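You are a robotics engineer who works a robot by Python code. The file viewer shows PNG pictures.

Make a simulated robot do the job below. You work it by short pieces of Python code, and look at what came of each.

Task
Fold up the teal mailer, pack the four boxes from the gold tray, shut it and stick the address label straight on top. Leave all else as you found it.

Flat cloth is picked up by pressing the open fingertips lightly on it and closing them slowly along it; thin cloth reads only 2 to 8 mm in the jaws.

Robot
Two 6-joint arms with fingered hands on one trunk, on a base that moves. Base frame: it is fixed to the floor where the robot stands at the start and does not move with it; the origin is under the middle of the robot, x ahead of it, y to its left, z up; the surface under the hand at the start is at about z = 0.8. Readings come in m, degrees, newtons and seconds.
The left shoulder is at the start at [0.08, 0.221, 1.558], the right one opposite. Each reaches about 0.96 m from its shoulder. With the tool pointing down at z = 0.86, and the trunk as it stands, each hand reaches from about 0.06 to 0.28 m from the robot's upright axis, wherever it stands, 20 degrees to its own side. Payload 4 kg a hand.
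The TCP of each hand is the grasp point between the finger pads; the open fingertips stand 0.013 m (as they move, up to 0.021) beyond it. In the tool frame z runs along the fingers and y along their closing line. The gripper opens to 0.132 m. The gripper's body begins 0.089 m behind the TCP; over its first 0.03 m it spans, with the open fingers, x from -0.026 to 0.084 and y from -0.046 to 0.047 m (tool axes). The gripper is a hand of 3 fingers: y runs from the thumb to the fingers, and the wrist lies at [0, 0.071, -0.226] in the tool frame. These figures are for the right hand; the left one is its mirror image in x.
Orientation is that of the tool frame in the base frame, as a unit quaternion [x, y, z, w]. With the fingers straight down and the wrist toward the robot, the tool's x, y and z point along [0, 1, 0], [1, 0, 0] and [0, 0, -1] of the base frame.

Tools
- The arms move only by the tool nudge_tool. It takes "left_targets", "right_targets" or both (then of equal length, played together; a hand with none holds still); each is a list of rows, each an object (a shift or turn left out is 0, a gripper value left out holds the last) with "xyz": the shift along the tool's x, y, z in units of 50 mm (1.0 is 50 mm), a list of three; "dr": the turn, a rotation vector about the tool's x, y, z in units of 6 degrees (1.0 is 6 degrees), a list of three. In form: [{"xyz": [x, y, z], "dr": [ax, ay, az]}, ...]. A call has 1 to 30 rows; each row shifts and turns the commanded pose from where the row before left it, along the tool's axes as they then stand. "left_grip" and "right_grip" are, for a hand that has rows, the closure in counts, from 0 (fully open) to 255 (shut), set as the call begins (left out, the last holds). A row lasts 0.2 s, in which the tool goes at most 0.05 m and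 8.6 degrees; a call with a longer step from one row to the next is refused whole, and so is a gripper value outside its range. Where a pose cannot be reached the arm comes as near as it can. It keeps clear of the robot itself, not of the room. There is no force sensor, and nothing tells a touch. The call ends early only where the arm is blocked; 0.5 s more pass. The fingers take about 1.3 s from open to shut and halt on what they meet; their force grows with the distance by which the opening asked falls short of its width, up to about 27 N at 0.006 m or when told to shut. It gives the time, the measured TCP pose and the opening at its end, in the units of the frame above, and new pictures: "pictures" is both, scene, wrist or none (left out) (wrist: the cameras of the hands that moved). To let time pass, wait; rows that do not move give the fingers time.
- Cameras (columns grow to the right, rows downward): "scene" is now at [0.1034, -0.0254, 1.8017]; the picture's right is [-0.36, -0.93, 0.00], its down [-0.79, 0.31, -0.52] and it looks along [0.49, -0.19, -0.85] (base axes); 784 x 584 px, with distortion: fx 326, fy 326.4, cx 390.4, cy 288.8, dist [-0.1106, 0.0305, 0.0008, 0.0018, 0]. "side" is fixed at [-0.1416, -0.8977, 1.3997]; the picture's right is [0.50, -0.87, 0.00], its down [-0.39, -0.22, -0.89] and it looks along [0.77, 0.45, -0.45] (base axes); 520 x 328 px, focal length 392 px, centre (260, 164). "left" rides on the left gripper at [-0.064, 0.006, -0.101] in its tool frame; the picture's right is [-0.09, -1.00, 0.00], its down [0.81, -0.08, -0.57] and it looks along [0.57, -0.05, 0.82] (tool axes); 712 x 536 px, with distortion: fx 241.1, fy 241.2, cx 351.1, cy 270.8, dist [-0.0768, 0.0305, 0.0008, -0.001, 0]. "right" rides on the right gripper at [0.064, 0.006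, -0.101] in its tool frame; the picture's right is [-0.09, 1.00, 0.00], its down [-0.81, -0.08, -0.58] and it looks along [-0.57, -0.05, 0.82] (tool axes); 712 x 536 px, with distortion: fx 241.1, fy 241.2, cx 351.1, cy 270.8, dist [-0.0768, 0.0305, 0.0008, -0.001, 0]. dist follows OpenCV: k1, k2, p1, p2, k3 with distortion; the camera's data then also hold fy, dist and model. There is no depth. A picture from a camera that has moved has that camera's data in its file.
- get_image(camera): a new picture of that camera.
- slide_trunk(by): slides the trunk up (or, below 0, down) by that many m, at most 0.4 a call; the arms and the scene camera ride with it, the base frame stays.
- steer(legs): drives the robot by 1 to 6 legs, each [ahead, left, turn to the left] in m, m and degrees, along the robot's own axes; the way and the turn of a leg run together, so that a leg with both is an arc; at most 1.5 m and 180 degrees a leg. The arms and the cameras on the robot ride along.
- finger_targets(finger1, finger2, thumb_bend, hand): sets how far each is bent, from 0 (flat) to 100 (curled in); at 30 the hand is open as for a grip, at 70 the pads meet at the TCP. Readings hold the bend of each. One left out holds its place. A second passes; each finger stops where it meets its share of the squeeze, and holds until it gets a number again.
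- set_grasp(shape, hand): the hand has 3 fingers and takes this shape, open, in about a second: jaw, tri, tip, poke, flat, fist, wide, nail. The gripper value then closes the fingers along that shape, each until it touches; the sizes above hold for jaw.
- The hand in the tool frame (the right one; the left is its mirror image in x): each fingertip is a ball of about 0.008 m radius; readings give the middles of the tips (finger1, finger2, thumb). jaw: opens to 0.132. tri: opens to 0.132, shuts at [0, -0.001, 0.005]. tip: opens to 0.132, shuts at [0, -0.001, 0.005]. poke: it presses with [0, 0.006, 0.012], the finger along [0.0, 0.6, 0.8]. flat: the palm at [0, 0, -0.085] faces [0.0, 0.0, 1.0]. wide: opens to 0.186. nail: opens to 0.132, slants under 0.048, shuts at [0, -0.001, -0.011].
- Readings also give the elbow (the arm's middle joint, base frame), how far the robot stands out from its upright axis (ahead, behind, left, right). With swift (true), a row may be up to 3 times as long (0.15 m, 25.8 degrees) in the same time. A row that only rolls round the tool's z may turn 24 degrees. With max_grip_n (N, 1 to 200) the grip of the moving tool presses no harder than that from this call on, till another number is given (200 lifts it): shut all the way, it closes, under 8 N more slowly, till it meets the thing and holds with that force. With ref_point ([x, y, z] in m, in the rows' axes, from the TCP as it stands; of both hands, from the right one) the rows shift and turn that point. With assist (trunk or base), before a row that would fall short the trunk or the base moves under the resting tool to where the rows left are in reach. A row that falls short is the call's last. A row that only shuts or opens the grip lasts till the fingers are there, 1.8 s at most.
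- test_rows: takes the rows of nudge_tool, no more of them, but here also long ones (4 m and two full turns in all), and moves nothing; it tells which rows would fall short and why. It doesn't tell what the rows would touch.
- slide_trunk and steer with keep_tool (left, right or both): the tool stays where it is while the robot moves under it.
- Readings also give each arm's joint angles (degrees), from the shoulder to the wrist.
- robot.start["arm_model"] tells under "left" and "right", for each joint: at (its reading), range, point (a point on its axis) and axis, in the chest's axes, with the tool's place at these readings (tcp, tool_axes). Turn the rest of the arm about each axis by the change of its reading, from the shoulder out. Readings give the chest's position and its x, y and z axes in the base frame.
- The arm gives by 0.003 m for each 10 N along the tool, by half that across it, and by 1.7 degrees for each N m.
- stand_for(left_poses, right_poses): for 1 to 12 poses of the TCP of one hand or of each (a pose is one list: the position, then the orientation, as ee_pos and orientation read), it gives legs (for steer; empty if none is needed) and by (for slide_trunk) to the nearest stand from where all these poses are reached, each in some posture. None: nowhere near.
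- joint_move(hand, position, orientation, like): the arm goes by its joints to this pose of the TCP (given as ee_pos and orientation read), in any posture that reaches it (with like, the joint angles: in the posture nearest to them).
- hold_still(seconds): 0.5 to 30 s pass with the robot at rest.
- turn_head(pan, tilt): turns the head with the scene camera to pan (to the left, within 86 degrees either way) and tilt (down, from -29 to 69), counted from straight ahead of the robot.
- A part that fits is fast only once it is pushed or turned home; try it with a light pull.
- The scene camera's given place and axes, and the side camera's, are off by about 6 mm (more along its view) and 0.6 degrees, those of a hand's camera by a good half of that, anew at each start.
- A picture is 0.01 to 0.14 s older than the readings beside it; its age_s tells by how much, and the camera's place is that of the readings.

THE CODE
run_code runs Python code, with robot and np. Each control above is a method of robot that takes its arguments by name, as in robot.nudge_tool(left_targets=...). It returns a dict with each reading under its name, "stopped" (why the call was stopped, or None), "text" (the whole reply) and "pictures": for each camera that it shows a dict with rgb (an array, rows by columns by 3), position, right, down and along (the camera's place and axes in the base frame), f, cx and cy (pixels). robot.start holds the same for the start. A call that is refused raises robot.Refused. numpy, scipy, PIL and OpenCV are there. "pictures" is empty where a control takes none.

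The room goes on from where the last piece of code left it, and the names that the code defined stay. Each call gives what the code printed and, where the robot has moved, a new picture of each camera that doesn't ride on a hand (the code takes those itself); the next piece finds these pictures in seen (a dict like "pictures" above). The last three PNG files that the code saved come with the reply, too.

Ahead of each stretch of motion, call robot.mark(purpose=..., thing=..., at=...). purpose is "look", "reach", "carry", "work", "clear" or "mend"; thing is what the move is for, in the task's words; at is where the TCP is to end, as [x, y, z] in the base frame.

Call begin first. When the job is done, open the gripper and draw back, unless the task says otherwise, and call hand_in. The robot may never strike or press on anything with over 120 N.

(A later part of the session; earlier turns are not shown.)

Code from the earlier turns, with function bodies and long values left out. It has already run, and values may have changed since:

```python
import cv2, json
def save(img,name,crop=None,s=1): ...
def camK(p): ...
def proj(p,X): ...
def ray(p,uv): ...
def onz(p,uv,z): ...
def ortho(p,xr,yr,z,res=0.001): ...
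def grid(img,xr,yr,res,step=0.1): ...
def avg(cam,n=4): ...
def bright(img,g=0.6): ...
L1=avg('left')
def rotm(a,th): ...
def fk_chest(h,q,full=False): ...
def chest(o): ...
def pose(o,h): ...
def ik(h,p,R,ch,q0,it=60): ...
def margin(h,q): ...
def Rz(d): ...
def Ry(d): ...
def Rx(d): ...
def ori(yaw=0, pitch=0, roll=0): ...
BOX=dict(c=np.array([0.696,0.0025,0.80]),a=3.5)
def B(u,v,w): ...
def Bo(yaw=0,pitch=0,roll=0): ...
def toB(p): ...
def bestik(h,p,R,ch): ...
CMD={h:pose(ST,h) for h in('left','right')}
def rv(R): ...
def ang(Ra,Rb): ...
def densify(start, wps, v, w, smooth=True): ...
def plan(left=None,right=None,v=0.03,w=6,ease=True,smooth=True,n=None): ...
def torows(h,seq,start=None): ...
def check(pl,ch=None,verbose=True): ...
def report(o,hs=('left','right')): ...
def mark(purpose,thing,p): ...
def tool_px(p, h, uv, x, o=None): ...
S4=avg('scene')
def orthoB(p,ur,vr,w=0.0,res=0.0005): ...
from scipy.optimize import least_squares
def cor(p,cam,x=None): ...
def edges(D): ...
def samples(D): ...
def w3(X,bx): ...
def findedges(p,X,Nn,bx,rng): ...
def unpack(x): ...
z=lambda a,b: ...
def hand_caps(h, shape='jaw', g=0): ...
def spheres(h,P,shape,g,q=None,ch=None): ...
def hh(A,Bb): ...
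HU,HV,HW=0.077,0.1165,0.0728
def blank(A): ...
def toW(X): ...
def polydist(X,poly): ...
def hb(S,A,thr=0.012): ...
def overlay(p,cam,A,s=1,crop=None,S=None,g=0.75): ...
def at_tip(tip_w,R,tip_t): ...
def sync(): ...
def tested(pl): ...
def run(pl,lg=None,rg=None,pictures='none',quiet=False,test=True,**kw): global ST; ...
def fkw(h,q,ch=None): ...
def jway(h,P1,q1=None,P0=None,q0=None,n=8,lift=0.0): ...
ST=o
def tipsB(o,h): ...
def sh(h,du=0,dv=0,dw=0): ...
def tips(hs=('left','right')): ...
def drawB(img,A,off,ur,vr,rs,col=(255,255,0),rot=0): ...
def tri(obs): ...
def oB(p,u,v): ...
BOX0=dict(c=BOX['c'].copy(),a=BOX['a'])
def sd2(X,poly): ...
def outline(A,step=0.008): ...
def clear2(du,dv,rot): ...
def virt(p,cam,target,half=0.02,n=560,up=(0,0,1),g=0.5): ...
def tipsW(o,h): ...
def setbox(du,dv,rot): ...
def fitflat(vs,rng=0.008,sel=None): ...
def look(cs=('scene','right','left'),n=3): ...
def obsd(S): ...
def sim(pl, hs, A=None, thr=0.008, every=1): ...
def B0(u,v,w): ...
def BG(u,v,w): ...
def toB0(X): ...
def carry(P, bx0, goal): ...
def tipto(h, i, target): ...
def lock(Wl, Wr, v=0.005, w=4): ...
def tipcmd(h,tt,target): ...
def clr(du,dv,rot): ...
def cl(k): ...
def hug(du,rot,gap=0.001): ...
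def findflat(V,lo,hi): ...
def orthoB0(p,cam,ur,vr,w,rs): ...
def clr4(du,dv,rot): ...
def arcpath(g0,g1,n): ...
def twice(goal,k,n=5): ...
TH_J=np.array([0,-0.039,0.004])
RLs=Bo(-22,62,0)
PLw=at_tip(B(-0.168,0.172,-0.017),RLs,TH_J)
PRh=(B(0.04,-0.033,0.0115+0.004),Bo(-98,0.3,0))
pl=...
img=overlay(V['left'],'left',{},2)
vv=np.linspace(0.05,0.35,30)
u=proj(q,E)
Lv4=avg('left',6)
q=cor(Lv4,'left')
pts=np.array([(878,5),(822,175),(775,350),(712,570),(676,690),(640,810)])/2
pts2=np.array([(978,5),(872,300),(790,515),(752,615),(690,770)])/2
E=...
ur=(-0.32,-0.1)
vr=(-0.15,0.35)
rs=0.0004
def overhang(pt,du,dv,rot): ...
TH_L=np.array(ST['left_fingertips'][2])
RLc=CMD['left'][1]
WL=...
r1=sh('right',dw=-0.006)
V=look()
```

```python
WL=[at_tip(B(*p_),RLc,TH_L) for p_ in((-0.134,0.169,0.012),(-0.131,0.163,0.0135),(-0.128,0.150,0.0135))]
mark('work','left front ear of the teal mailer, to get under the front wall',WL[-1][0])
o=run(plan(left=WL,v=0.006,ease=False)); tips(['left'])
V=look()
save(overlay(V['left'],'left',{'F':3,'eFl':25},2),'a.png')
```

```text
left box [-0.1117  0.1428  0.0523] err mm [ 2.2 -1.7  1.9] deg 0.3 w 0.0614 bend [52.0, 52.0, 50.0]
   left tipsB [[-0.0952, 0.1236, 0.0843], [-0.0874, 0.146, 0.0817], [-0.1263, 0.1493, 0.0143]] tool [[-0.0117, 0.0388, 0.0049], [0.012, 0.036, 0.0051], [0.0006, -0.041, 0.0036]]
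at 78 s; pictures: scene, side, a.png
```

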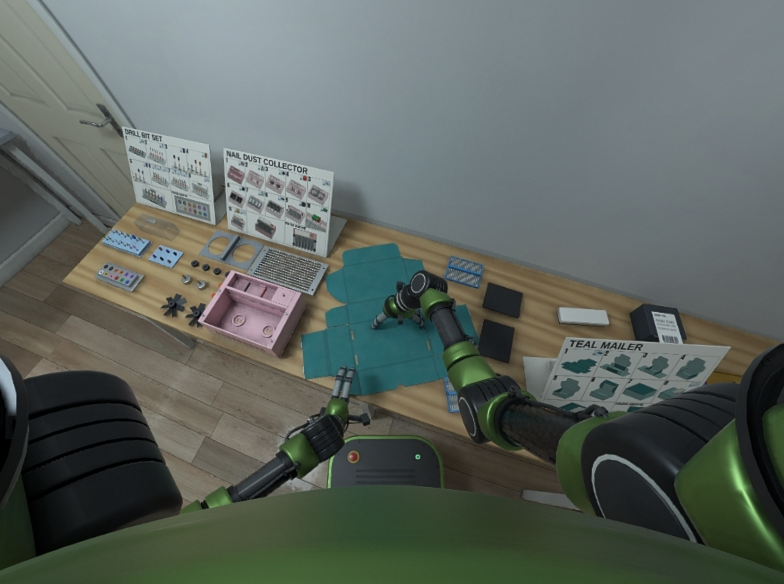

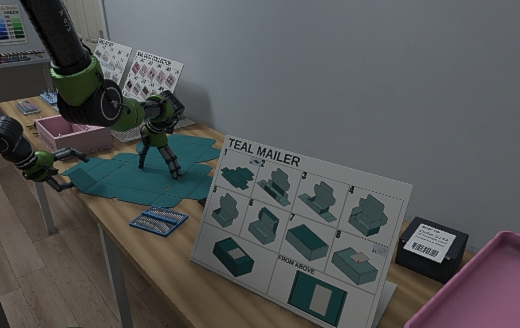

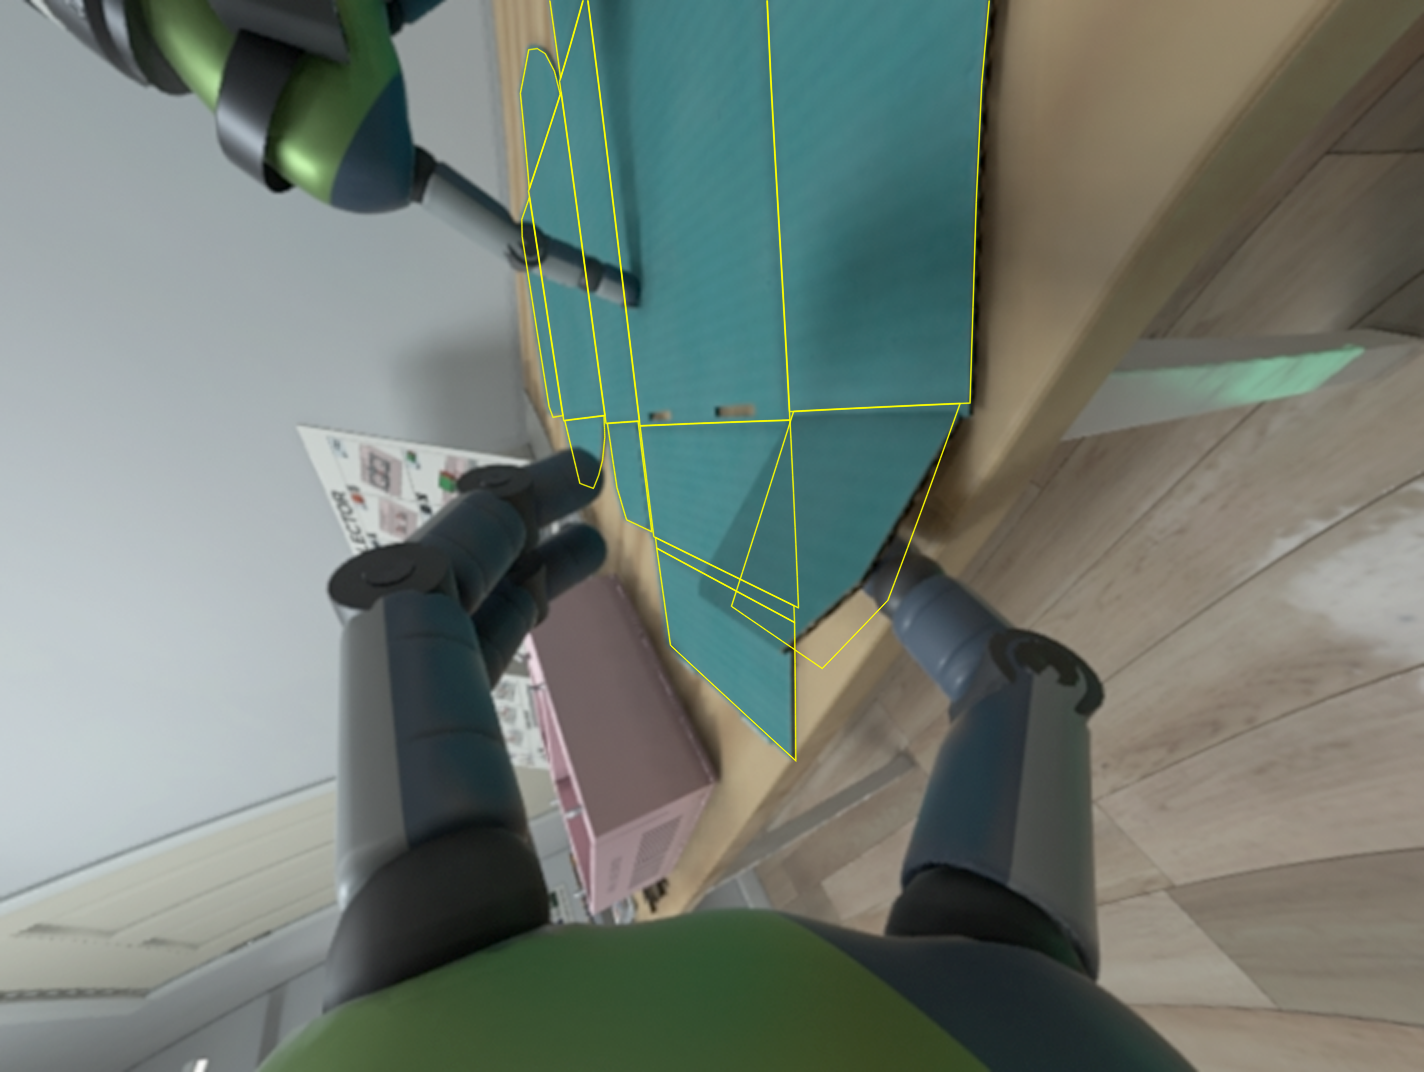

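```python
def fitA(A,keys,obs,pose_free=False):
    # obs: list of (cam,pic,panel,vertex index,uv)
    def res(x):
        A2=dict(A); A2.update(zip(keys,x)); Pn=blank(A2)
        return np.concatenate([proj(cor(p,c),toW(Pn[n][i]))-uv for c,p,n,i,uv in obs])
    s=least_squares(res,[A.get(k,0.) for k in keys]); A2=dict(A); A2.update(zip(keys,s.x)); print({k:round(A2[k],1) for k in keys},'res',s.fun.round(1)); return A2
A=fitA({'F':3,'eFl':30},['F','eFl'],[('left',V['left'],'eFl',1,(698/2,592/2)),('left',V['left'],'eFl',2,(788/2,650/2)),('left',V['left'],'F',2,(968/2,414/2))])
mark('work','left front ear of the teal mailer, to get under the front wall',at_tip(B(-0.128,0.15,0.008),RLc,TH_L)[0])
o=run(plan(left=[at_tip(B(-0.130,0.151,0.0075),RLc,TH_L)],v=0.004,ease=False)); tips(['left'])
V=look()
save(overlay(V['left'],'left',A,2),'a.png')
```

```text
{'F': np.float64(2.4), 'eFl': np.float64(36.4)} res [-0.1  1.5 -1.9  3.3  1.6 -6.1]
left box [-0.1136  0.1435  0.0471] err mm [ 2.3 -2.   2.7] deg 0.3 w 0.059 bend [52.0, 52.0, 52.0]
   left tipsB [[-0.0972, 0.1243, 0.0791], [-0.0893, 0.1466, 0.0765], [-0.127, 0.1492, 0.0116]] tool [[-0.0117, 0.0388, 0.0049], [0.012, 0.036, 0.0051], [0.0002, -0.0382, 0.0036]]
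at 79 s; pictures: scene, side, a.png
```

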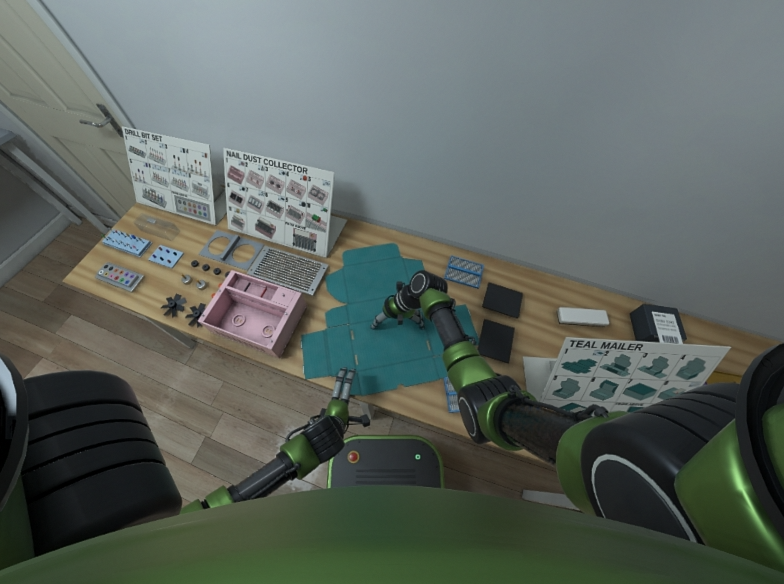

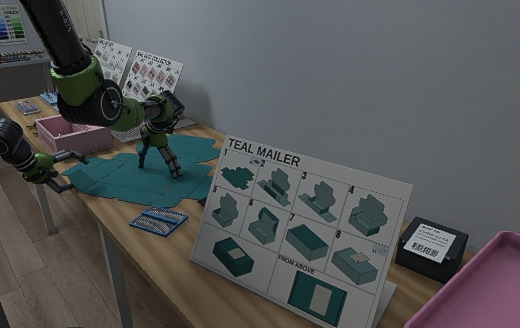

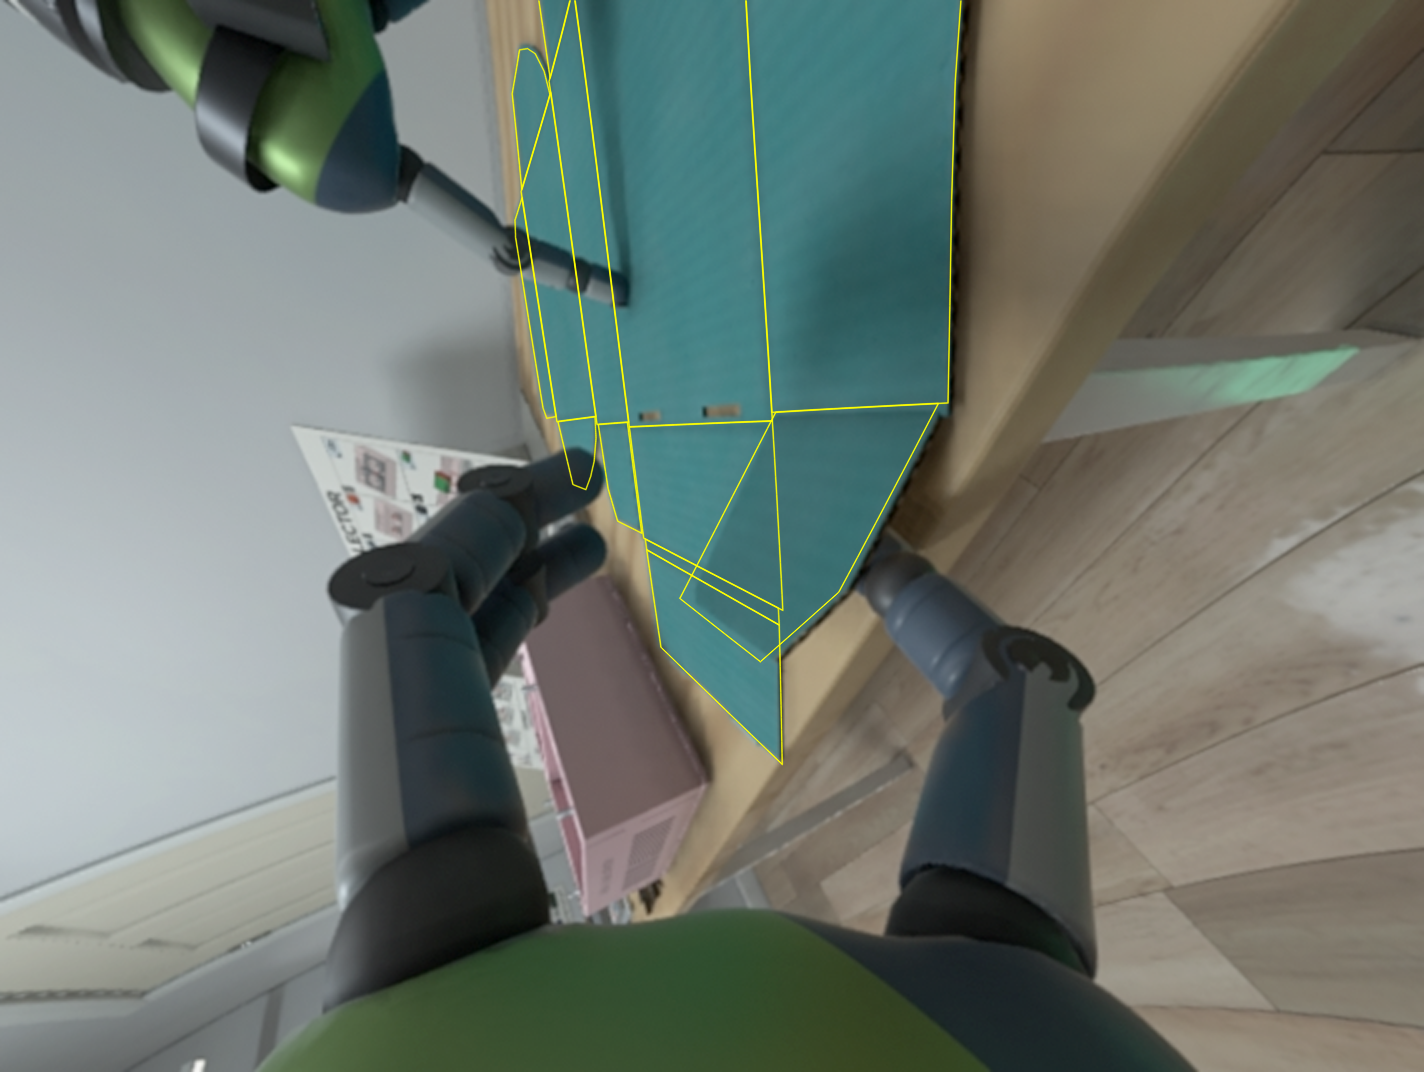

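```python
def onF(a,r,v,off=0.0):  # point on the front wall at angle a, radius r; off>0 toward the inner face
    a_=np.radians(a); return B(-HU-r*np.cos(a_)+(off-0.001)*np.sin(a_),v,r*np.sin(a_)+(off-0.001)*np.cos(a_))
TIPM=np.array([0,0,0.005])
P1=at_tip(onF(26,0.054,0.145),Bo(-12,62,0),TIPM)
pl=plan(left=[P1],v=0.008,w=4,ease=False); pl['left']+=[P1]*2
check(pl)
mark('work','front wall of the teal mailer',onF(30,0.054,0.09))
o=run(pl,lg=246); tips()
V=look()
save(overlay(V['left'],'left',{'F':26,'eFl':10},2),'a.png'); save(overlay(V['right'],'right',{'F':26,'eFl':10},2),'b.png')
```

```text
left rows 6 min margin 32 max err 0.0000 max joint step 7 end q [-63. -32.   0.  97. -23. -58.  73.]
left box [-0.1282  0.1452  0.0278] err mm [ 2.  -0.7  2.6] deg 0.5 w 0.0153 bend [75.0, 72.0, 63.0]
   left tipsB [[-0.1329, 0.1338, 0.0261], [-0.1216, 0.1555, 0.0298], [-0.135, 0.1465, 0.0146]] tool [[-0.0121, -0.0024, -0.0011], [0.0115, 0.0038, 0.0029], [-0.0002, -0.0148, 0.0]]
   right tipsB [[0.0426, -0.1086, 0.0061], [0.0194, -0.1048, 0.0066], [0.0518, 0.0396, 0.0057]] tool [[0.0122, 0.0739, 0.0052], [-0.0113, 0.0734, 0.0046], [0.0005, -0.0742, 0.0046]]
at 81 s; pictures: scene, side, a.png, b.png
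```

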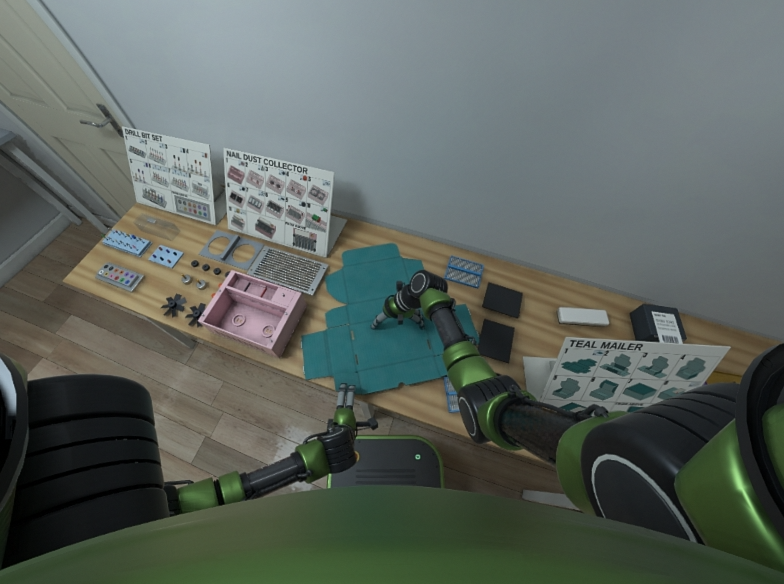

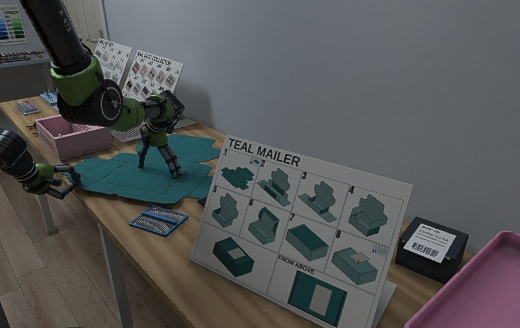

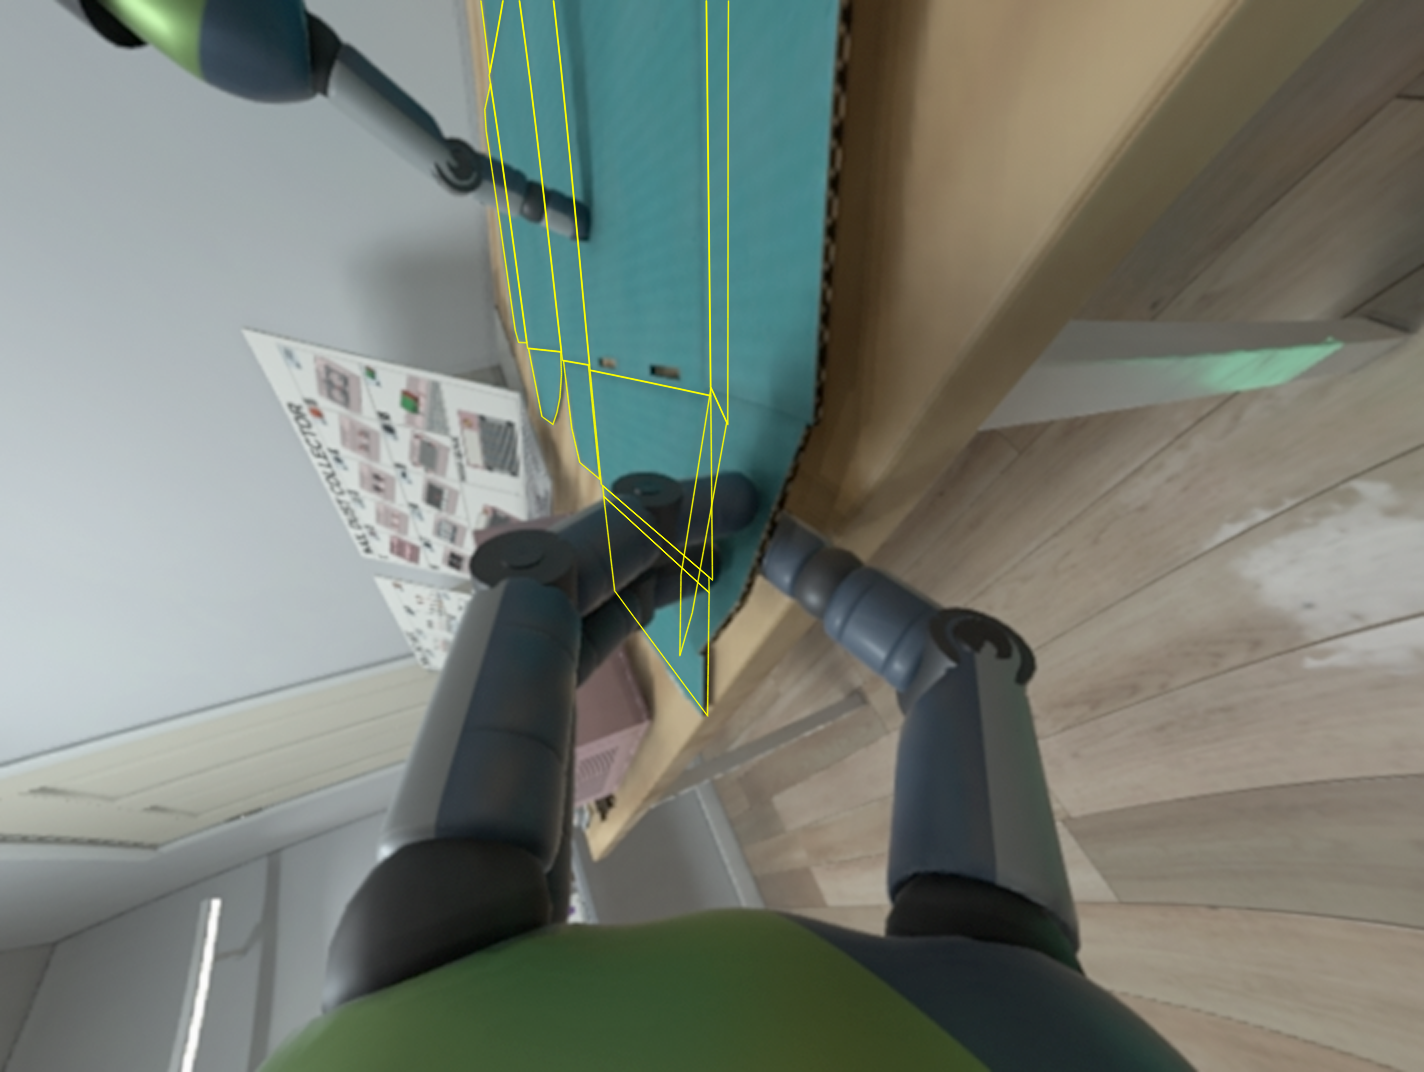

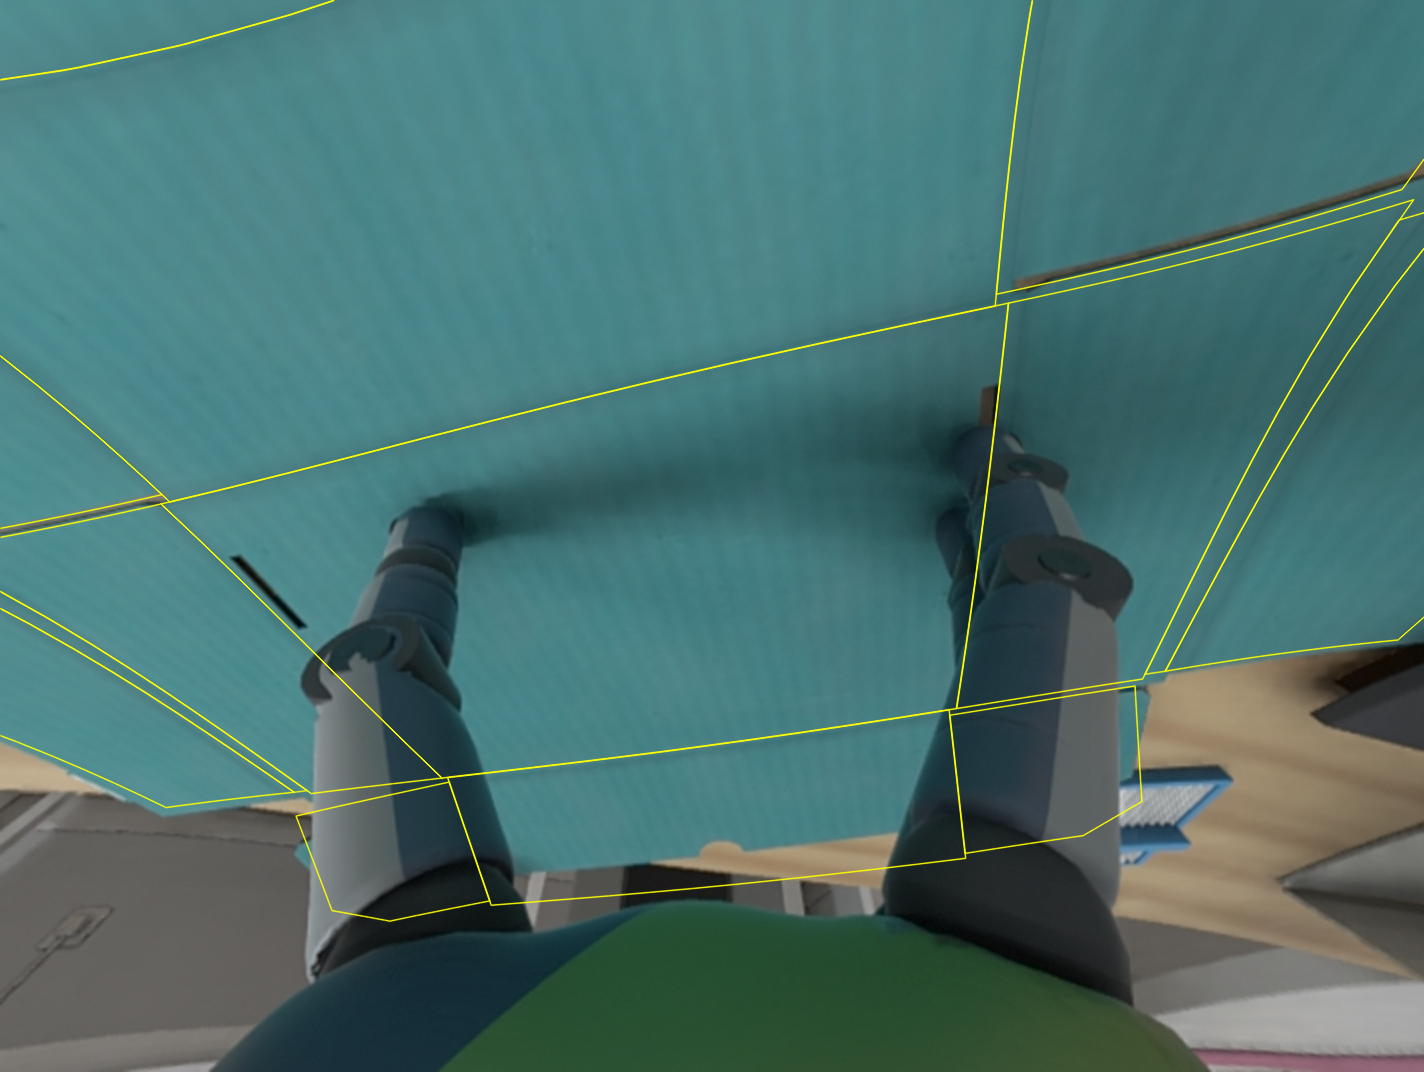

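```python
def about(P,pt,axis,deg,rot_deg=None):
    Rr=rotm(axis,np.radians(deg)); Ro=Rr if rot_deg is None else rotm(axis,np.radians(rot_deg))
    tip=P[0]+P[1]@TIPM; Rn=Ro@P[1]; return (pt+Rr@(tip-pt)-Rn@TIPM,Rn)
ev=Rz(BOX['a'])@np.array([0,1.,0]); hF=B(-HU,0,0)
P0=CMD['left']; WL=[about(P0,hF,ev,a,a*0.6) for a in(10,20,30)]
pl=plan(left=WL,v=0.006,w=4,ease=False); check(pl)
mark('work','front wall of the teal mailer',WL[-1][0])
o=run(pl); report(o,['right']); tips()
V=look()
save(overlay(V['left'],'left',{'F':38,'eFl':20},2),'a.png'); save(overlay(V['right'],'right',{'F':38,'eFl':20},2),'b.png')
```

```text
left rows 5 min margin 34 max err 0.0000 max joint step 10 end q [-36. -30.   0. 109.   0. -73.  37.]
left box [-0.1122  0.1457  0.0489] err mm [-0.8 -0.3  1.1] deg 0.7 w 0.0127 bend [76.0, 72.0, 63.0]
right box [ 0.0434 -0.0336  0.0131] err mm [ 1.5 -0.   5.3] deg 0.3 w 0.1305 bend [30.0, 30.0, 30.0]
   left tipsB [[-0.1178, 0.1347, 0.0493], [-0.1051, 0.1559, 0.0488], [-0.1218, 0.1473, 0.0375]] tool [[-0.0119, -0.0025, -0.002], [0.0115, 0.0038, 0.0029], [0.0003, -0.0149, 0.0012]]
   right tipsB [[0.0446, -0.1075, 0.009], [0.0215, -0.1046, 0.009], [0.0548, 0.0397, 0.0079]] tool [[0.012, 0.0729, 0.0047], [-0.0113, 0.0734, 0.0046], [0.0005, -0.0742, 0.0046]]
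at 83 s; pictures: scene, side, a.png, b.png
```

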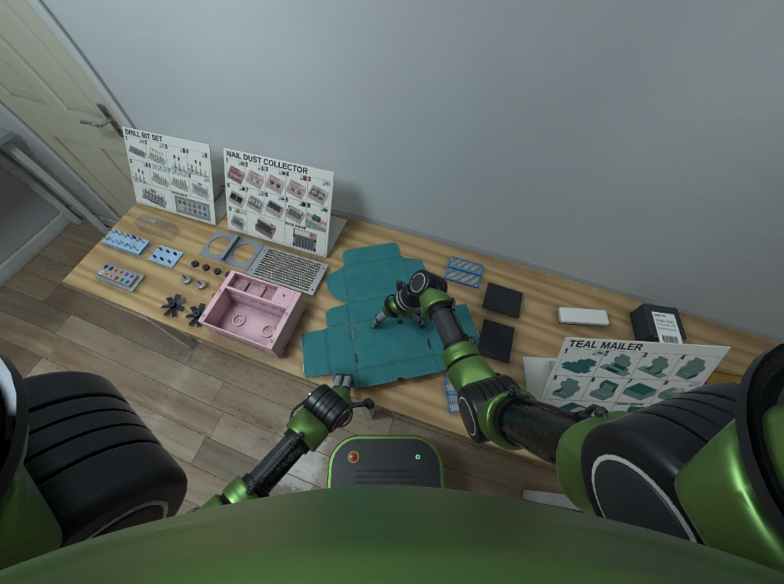

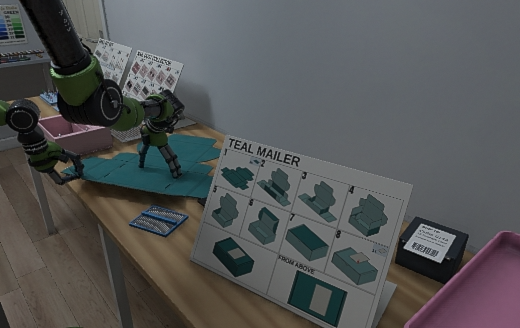

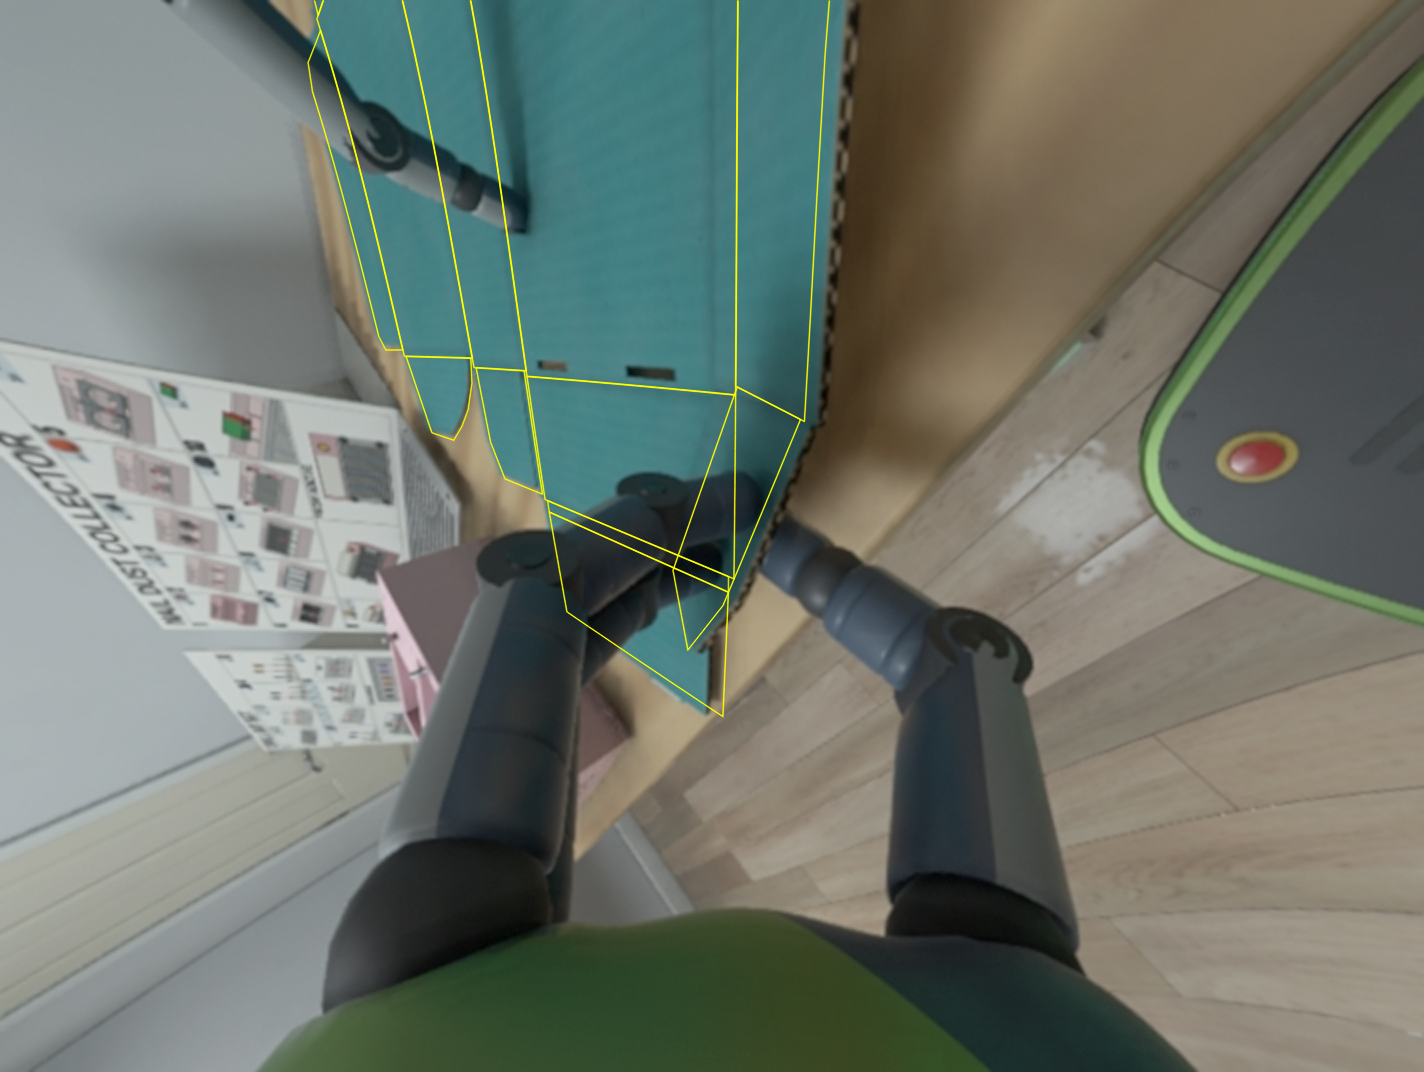

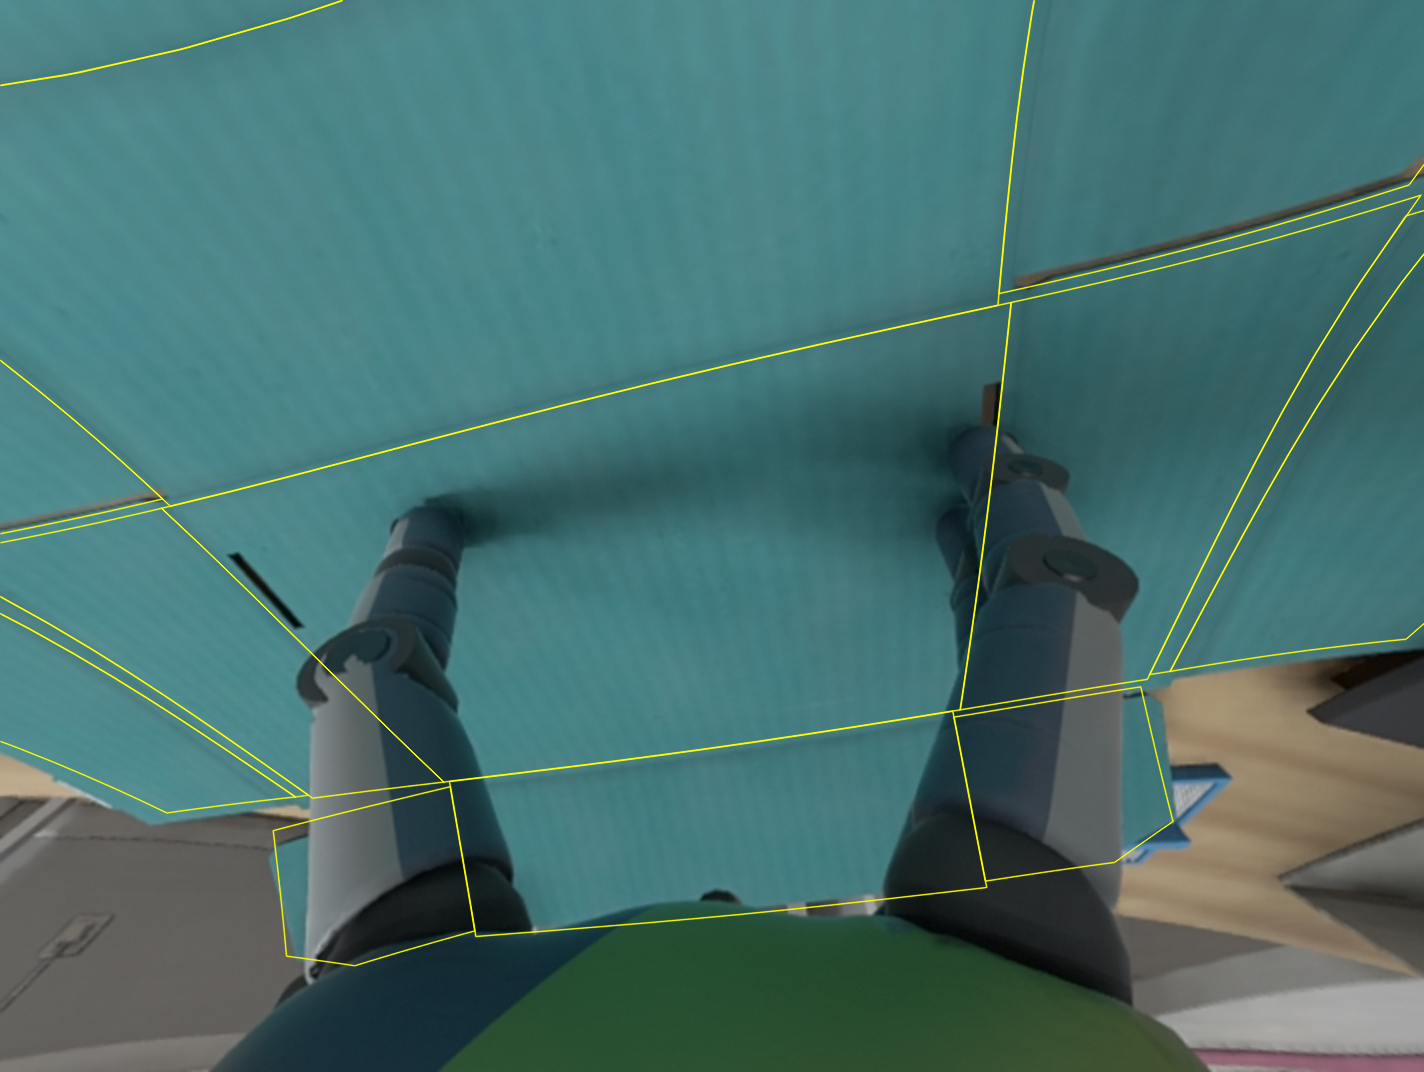

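```python
PIN=np.array([0,-0.007,0.001])
def arcF(phi,r,v): return B(-HU-r*np.cos(np.radians(phi)),v,-0.001+r*np.sin(np.radians(phi)))
print(toB(CMD['left'][0]+CMD['left'][1]@PIN))
WL=[at_tip(arcF(ph,r_,0.146),Bo(yw,pt,0),PIN) for ph,r_,yw,pt in((58,0.0565,-11,40,),(70,0.0545,-9,35),(84,0.0535,-7,30),(98,0.053,-5,25))]
pl=plan(left=WL,v=0.007,w=4,ease=False); sim(pl,{'left':('jaw',246,246),'right':('jaw',0,0)},None)
mark('work','front wall of the teal mailer',WL[-1][0])
o=run(pl); report(o,['right']); tips()
V=look()
save(overlay(V['left'],'left',{'F':85,'eFl':20},2),'a.png'); save(overlay(V['right'],'right',{'F':85,'eFl':20},2),'b.png')
```

```text
[-0.11569777  0.14641756  0.04217755]
left rows 8 min margin 13 max err 0.0000 max joint step 6 end q [ -23.  -15.    0.  103.    7. -102.   30.]
left box [-0.0633  0.144   0.0562] err mm [ 0.4 -1.5  0.8] deg 0.9 w 0.0117 bend [76.0, 72.0, 64.0]
right box [ 0.0431 -0.0346  0.0114] err mm [ 1.2 -1.   3.6] deg 0.4 w 0.1318 bend [30.0, 31.0, 30.0]
   left tipsB [[-0.0696, 0.1319, 0.0559], [-0.0564, 0.1552, 0.0541], [-0.0769, 0.1453, 0.0473]] tool [[-0.0126, -0.0047, -0.0018], [0.0119, 0.0044, 0.0042], [0.0, -0.0161, 0.0023]]
   right tipsB [[0.0441, -0.1101, 0.0071], [0.0213, -0.1046, 0.0061], [0.0546, 0.0387, 0.0062]] tool [[0.0122, 0.0745, 0.0049], [-0.0112, 0.0724, 0.0058], [0.0005, -0.0742, 0.0046]]
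at 85 s; pictures: scene, side, a.png, b.png
```

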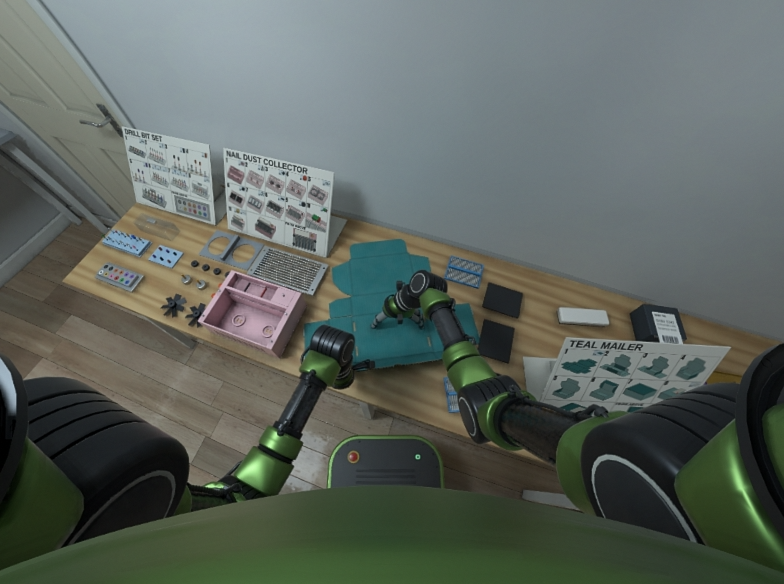

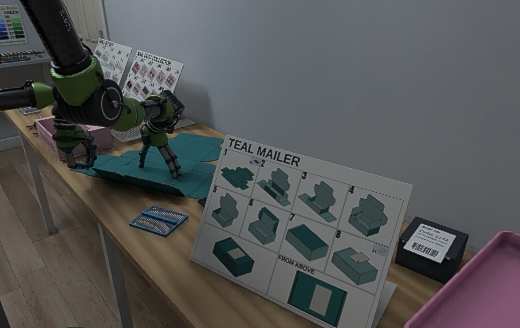

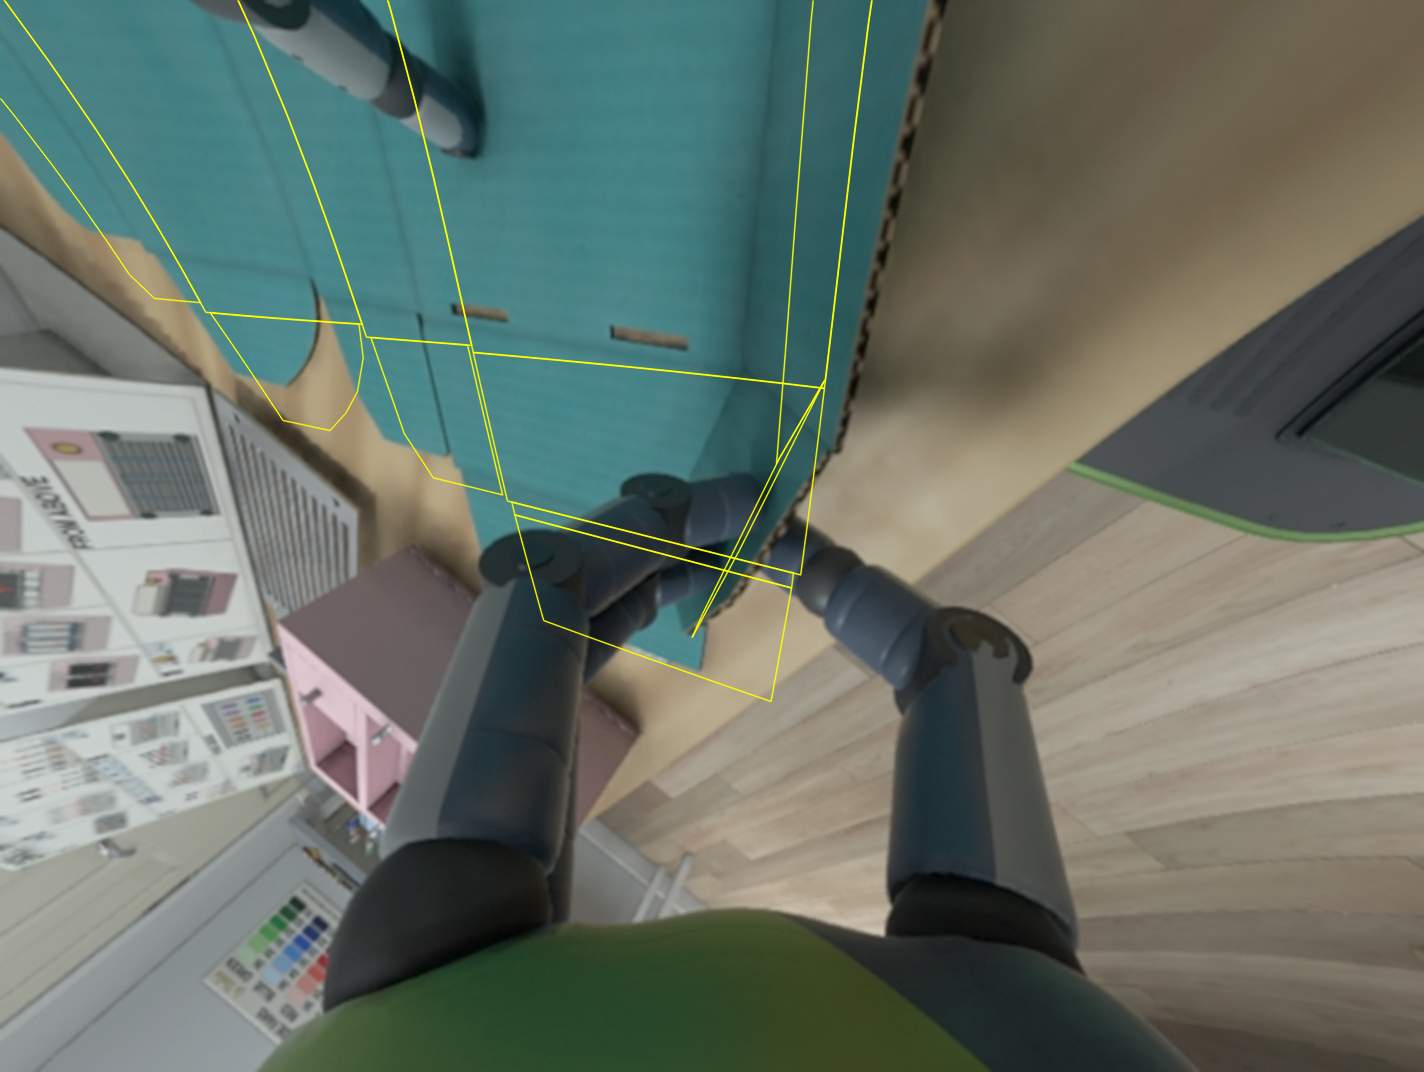

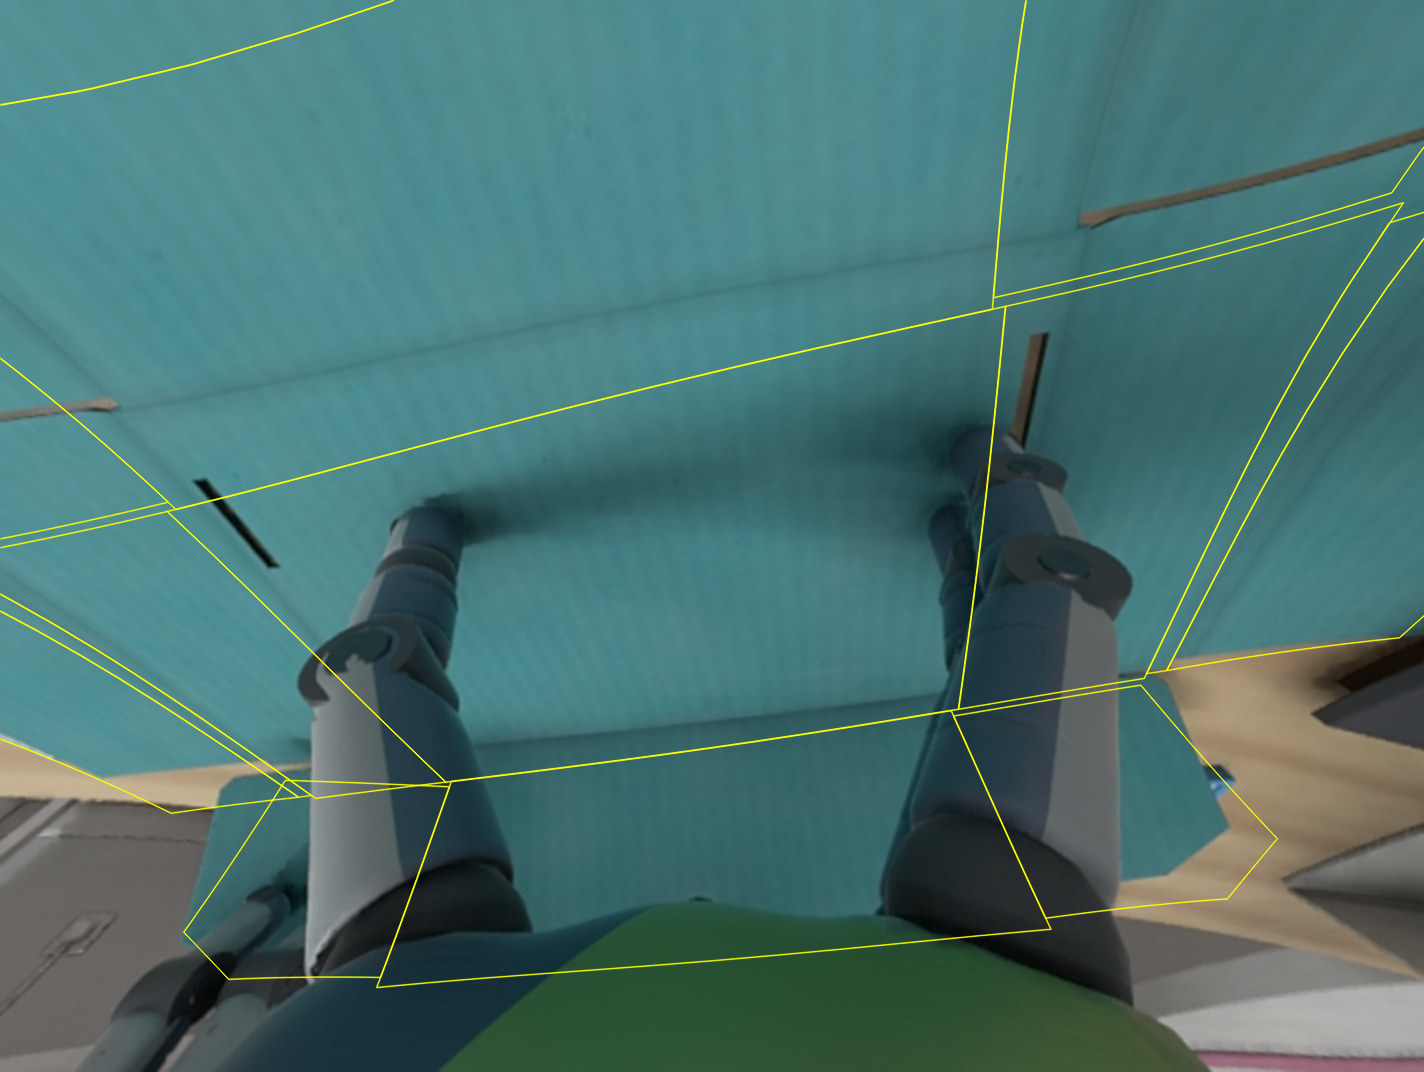

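```python
sv0=dict(BOX); BOX['c']=B(0.013,-0.003,0); BOX['a']-=3
back=lambda X:X[:,0]>-0.076
fitflat([('scene',V['scene'])],0.014,back); fitflat(list(V.items()),0.008,back)
print('moved',((BOX['c']-sv0['c'])@Rz(sv0['a'])).round(4),BOX['a']-sv0['a'])
A=fitA({'F':60,'eFl':20,'eFr':0},['F','eFl','eFr'],[('left',V['left'],'eFl',2,(690/2,634/2)),('left',V['left'],'F',2,(834/2,451/2)),('right',V['right'],'eFr',2,(1228/2,826/2)),('right',V['right'],'eFr',3,(1170/2,874/2)),('right',V['right'],'eFl',1,(220/2,788/2))])
tips()
save(overlay(V['left'],'left',A,2),'a.png'); save(overlay(V['right'],'right',A,2),'b.png')
```

```text
fit [76] rms 0.31 offset [-0.042  -0.0134] rot 4.55
fit [80, 18, 37] rms 0.70 offset [-0.043  -0.0124] rot 4.23
moved [ 0.0198 -0.0077  0.    ] -4.044470356162733
{'F': np.float64(53.3), 'eFl': np.float64(20.3), 'eFr': np.float64(4.8)} res [-1.4  1.1  1.  -1.7 -0.4  3.9 -4.   3.8  0.7 -6.5]
   left tipsB [[-0.099, 0.133, 0.0559], [-0.0875, 0.1572, 0.0541], [-0.1072, 0.1458, 0.0473]] tool [[-0.0126, -0.0047, -0.0018], [0.0119, 0.0044, 0.0042], [0.0, -0.0161, 0.0023]]
   right tipsB [[0.0314, -0.1004, 0.0071], [0.0083, -0.0965, 0.0061], [0.0314, 0.0487, 0.0062]] tool [[0.0122, 0.0745, 0.0049], [-0.0112, 0.0724, 0.0058], [0.0005, -0.0742, 0.0046]]
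at 85 s; pictures: a.png, b.png
```

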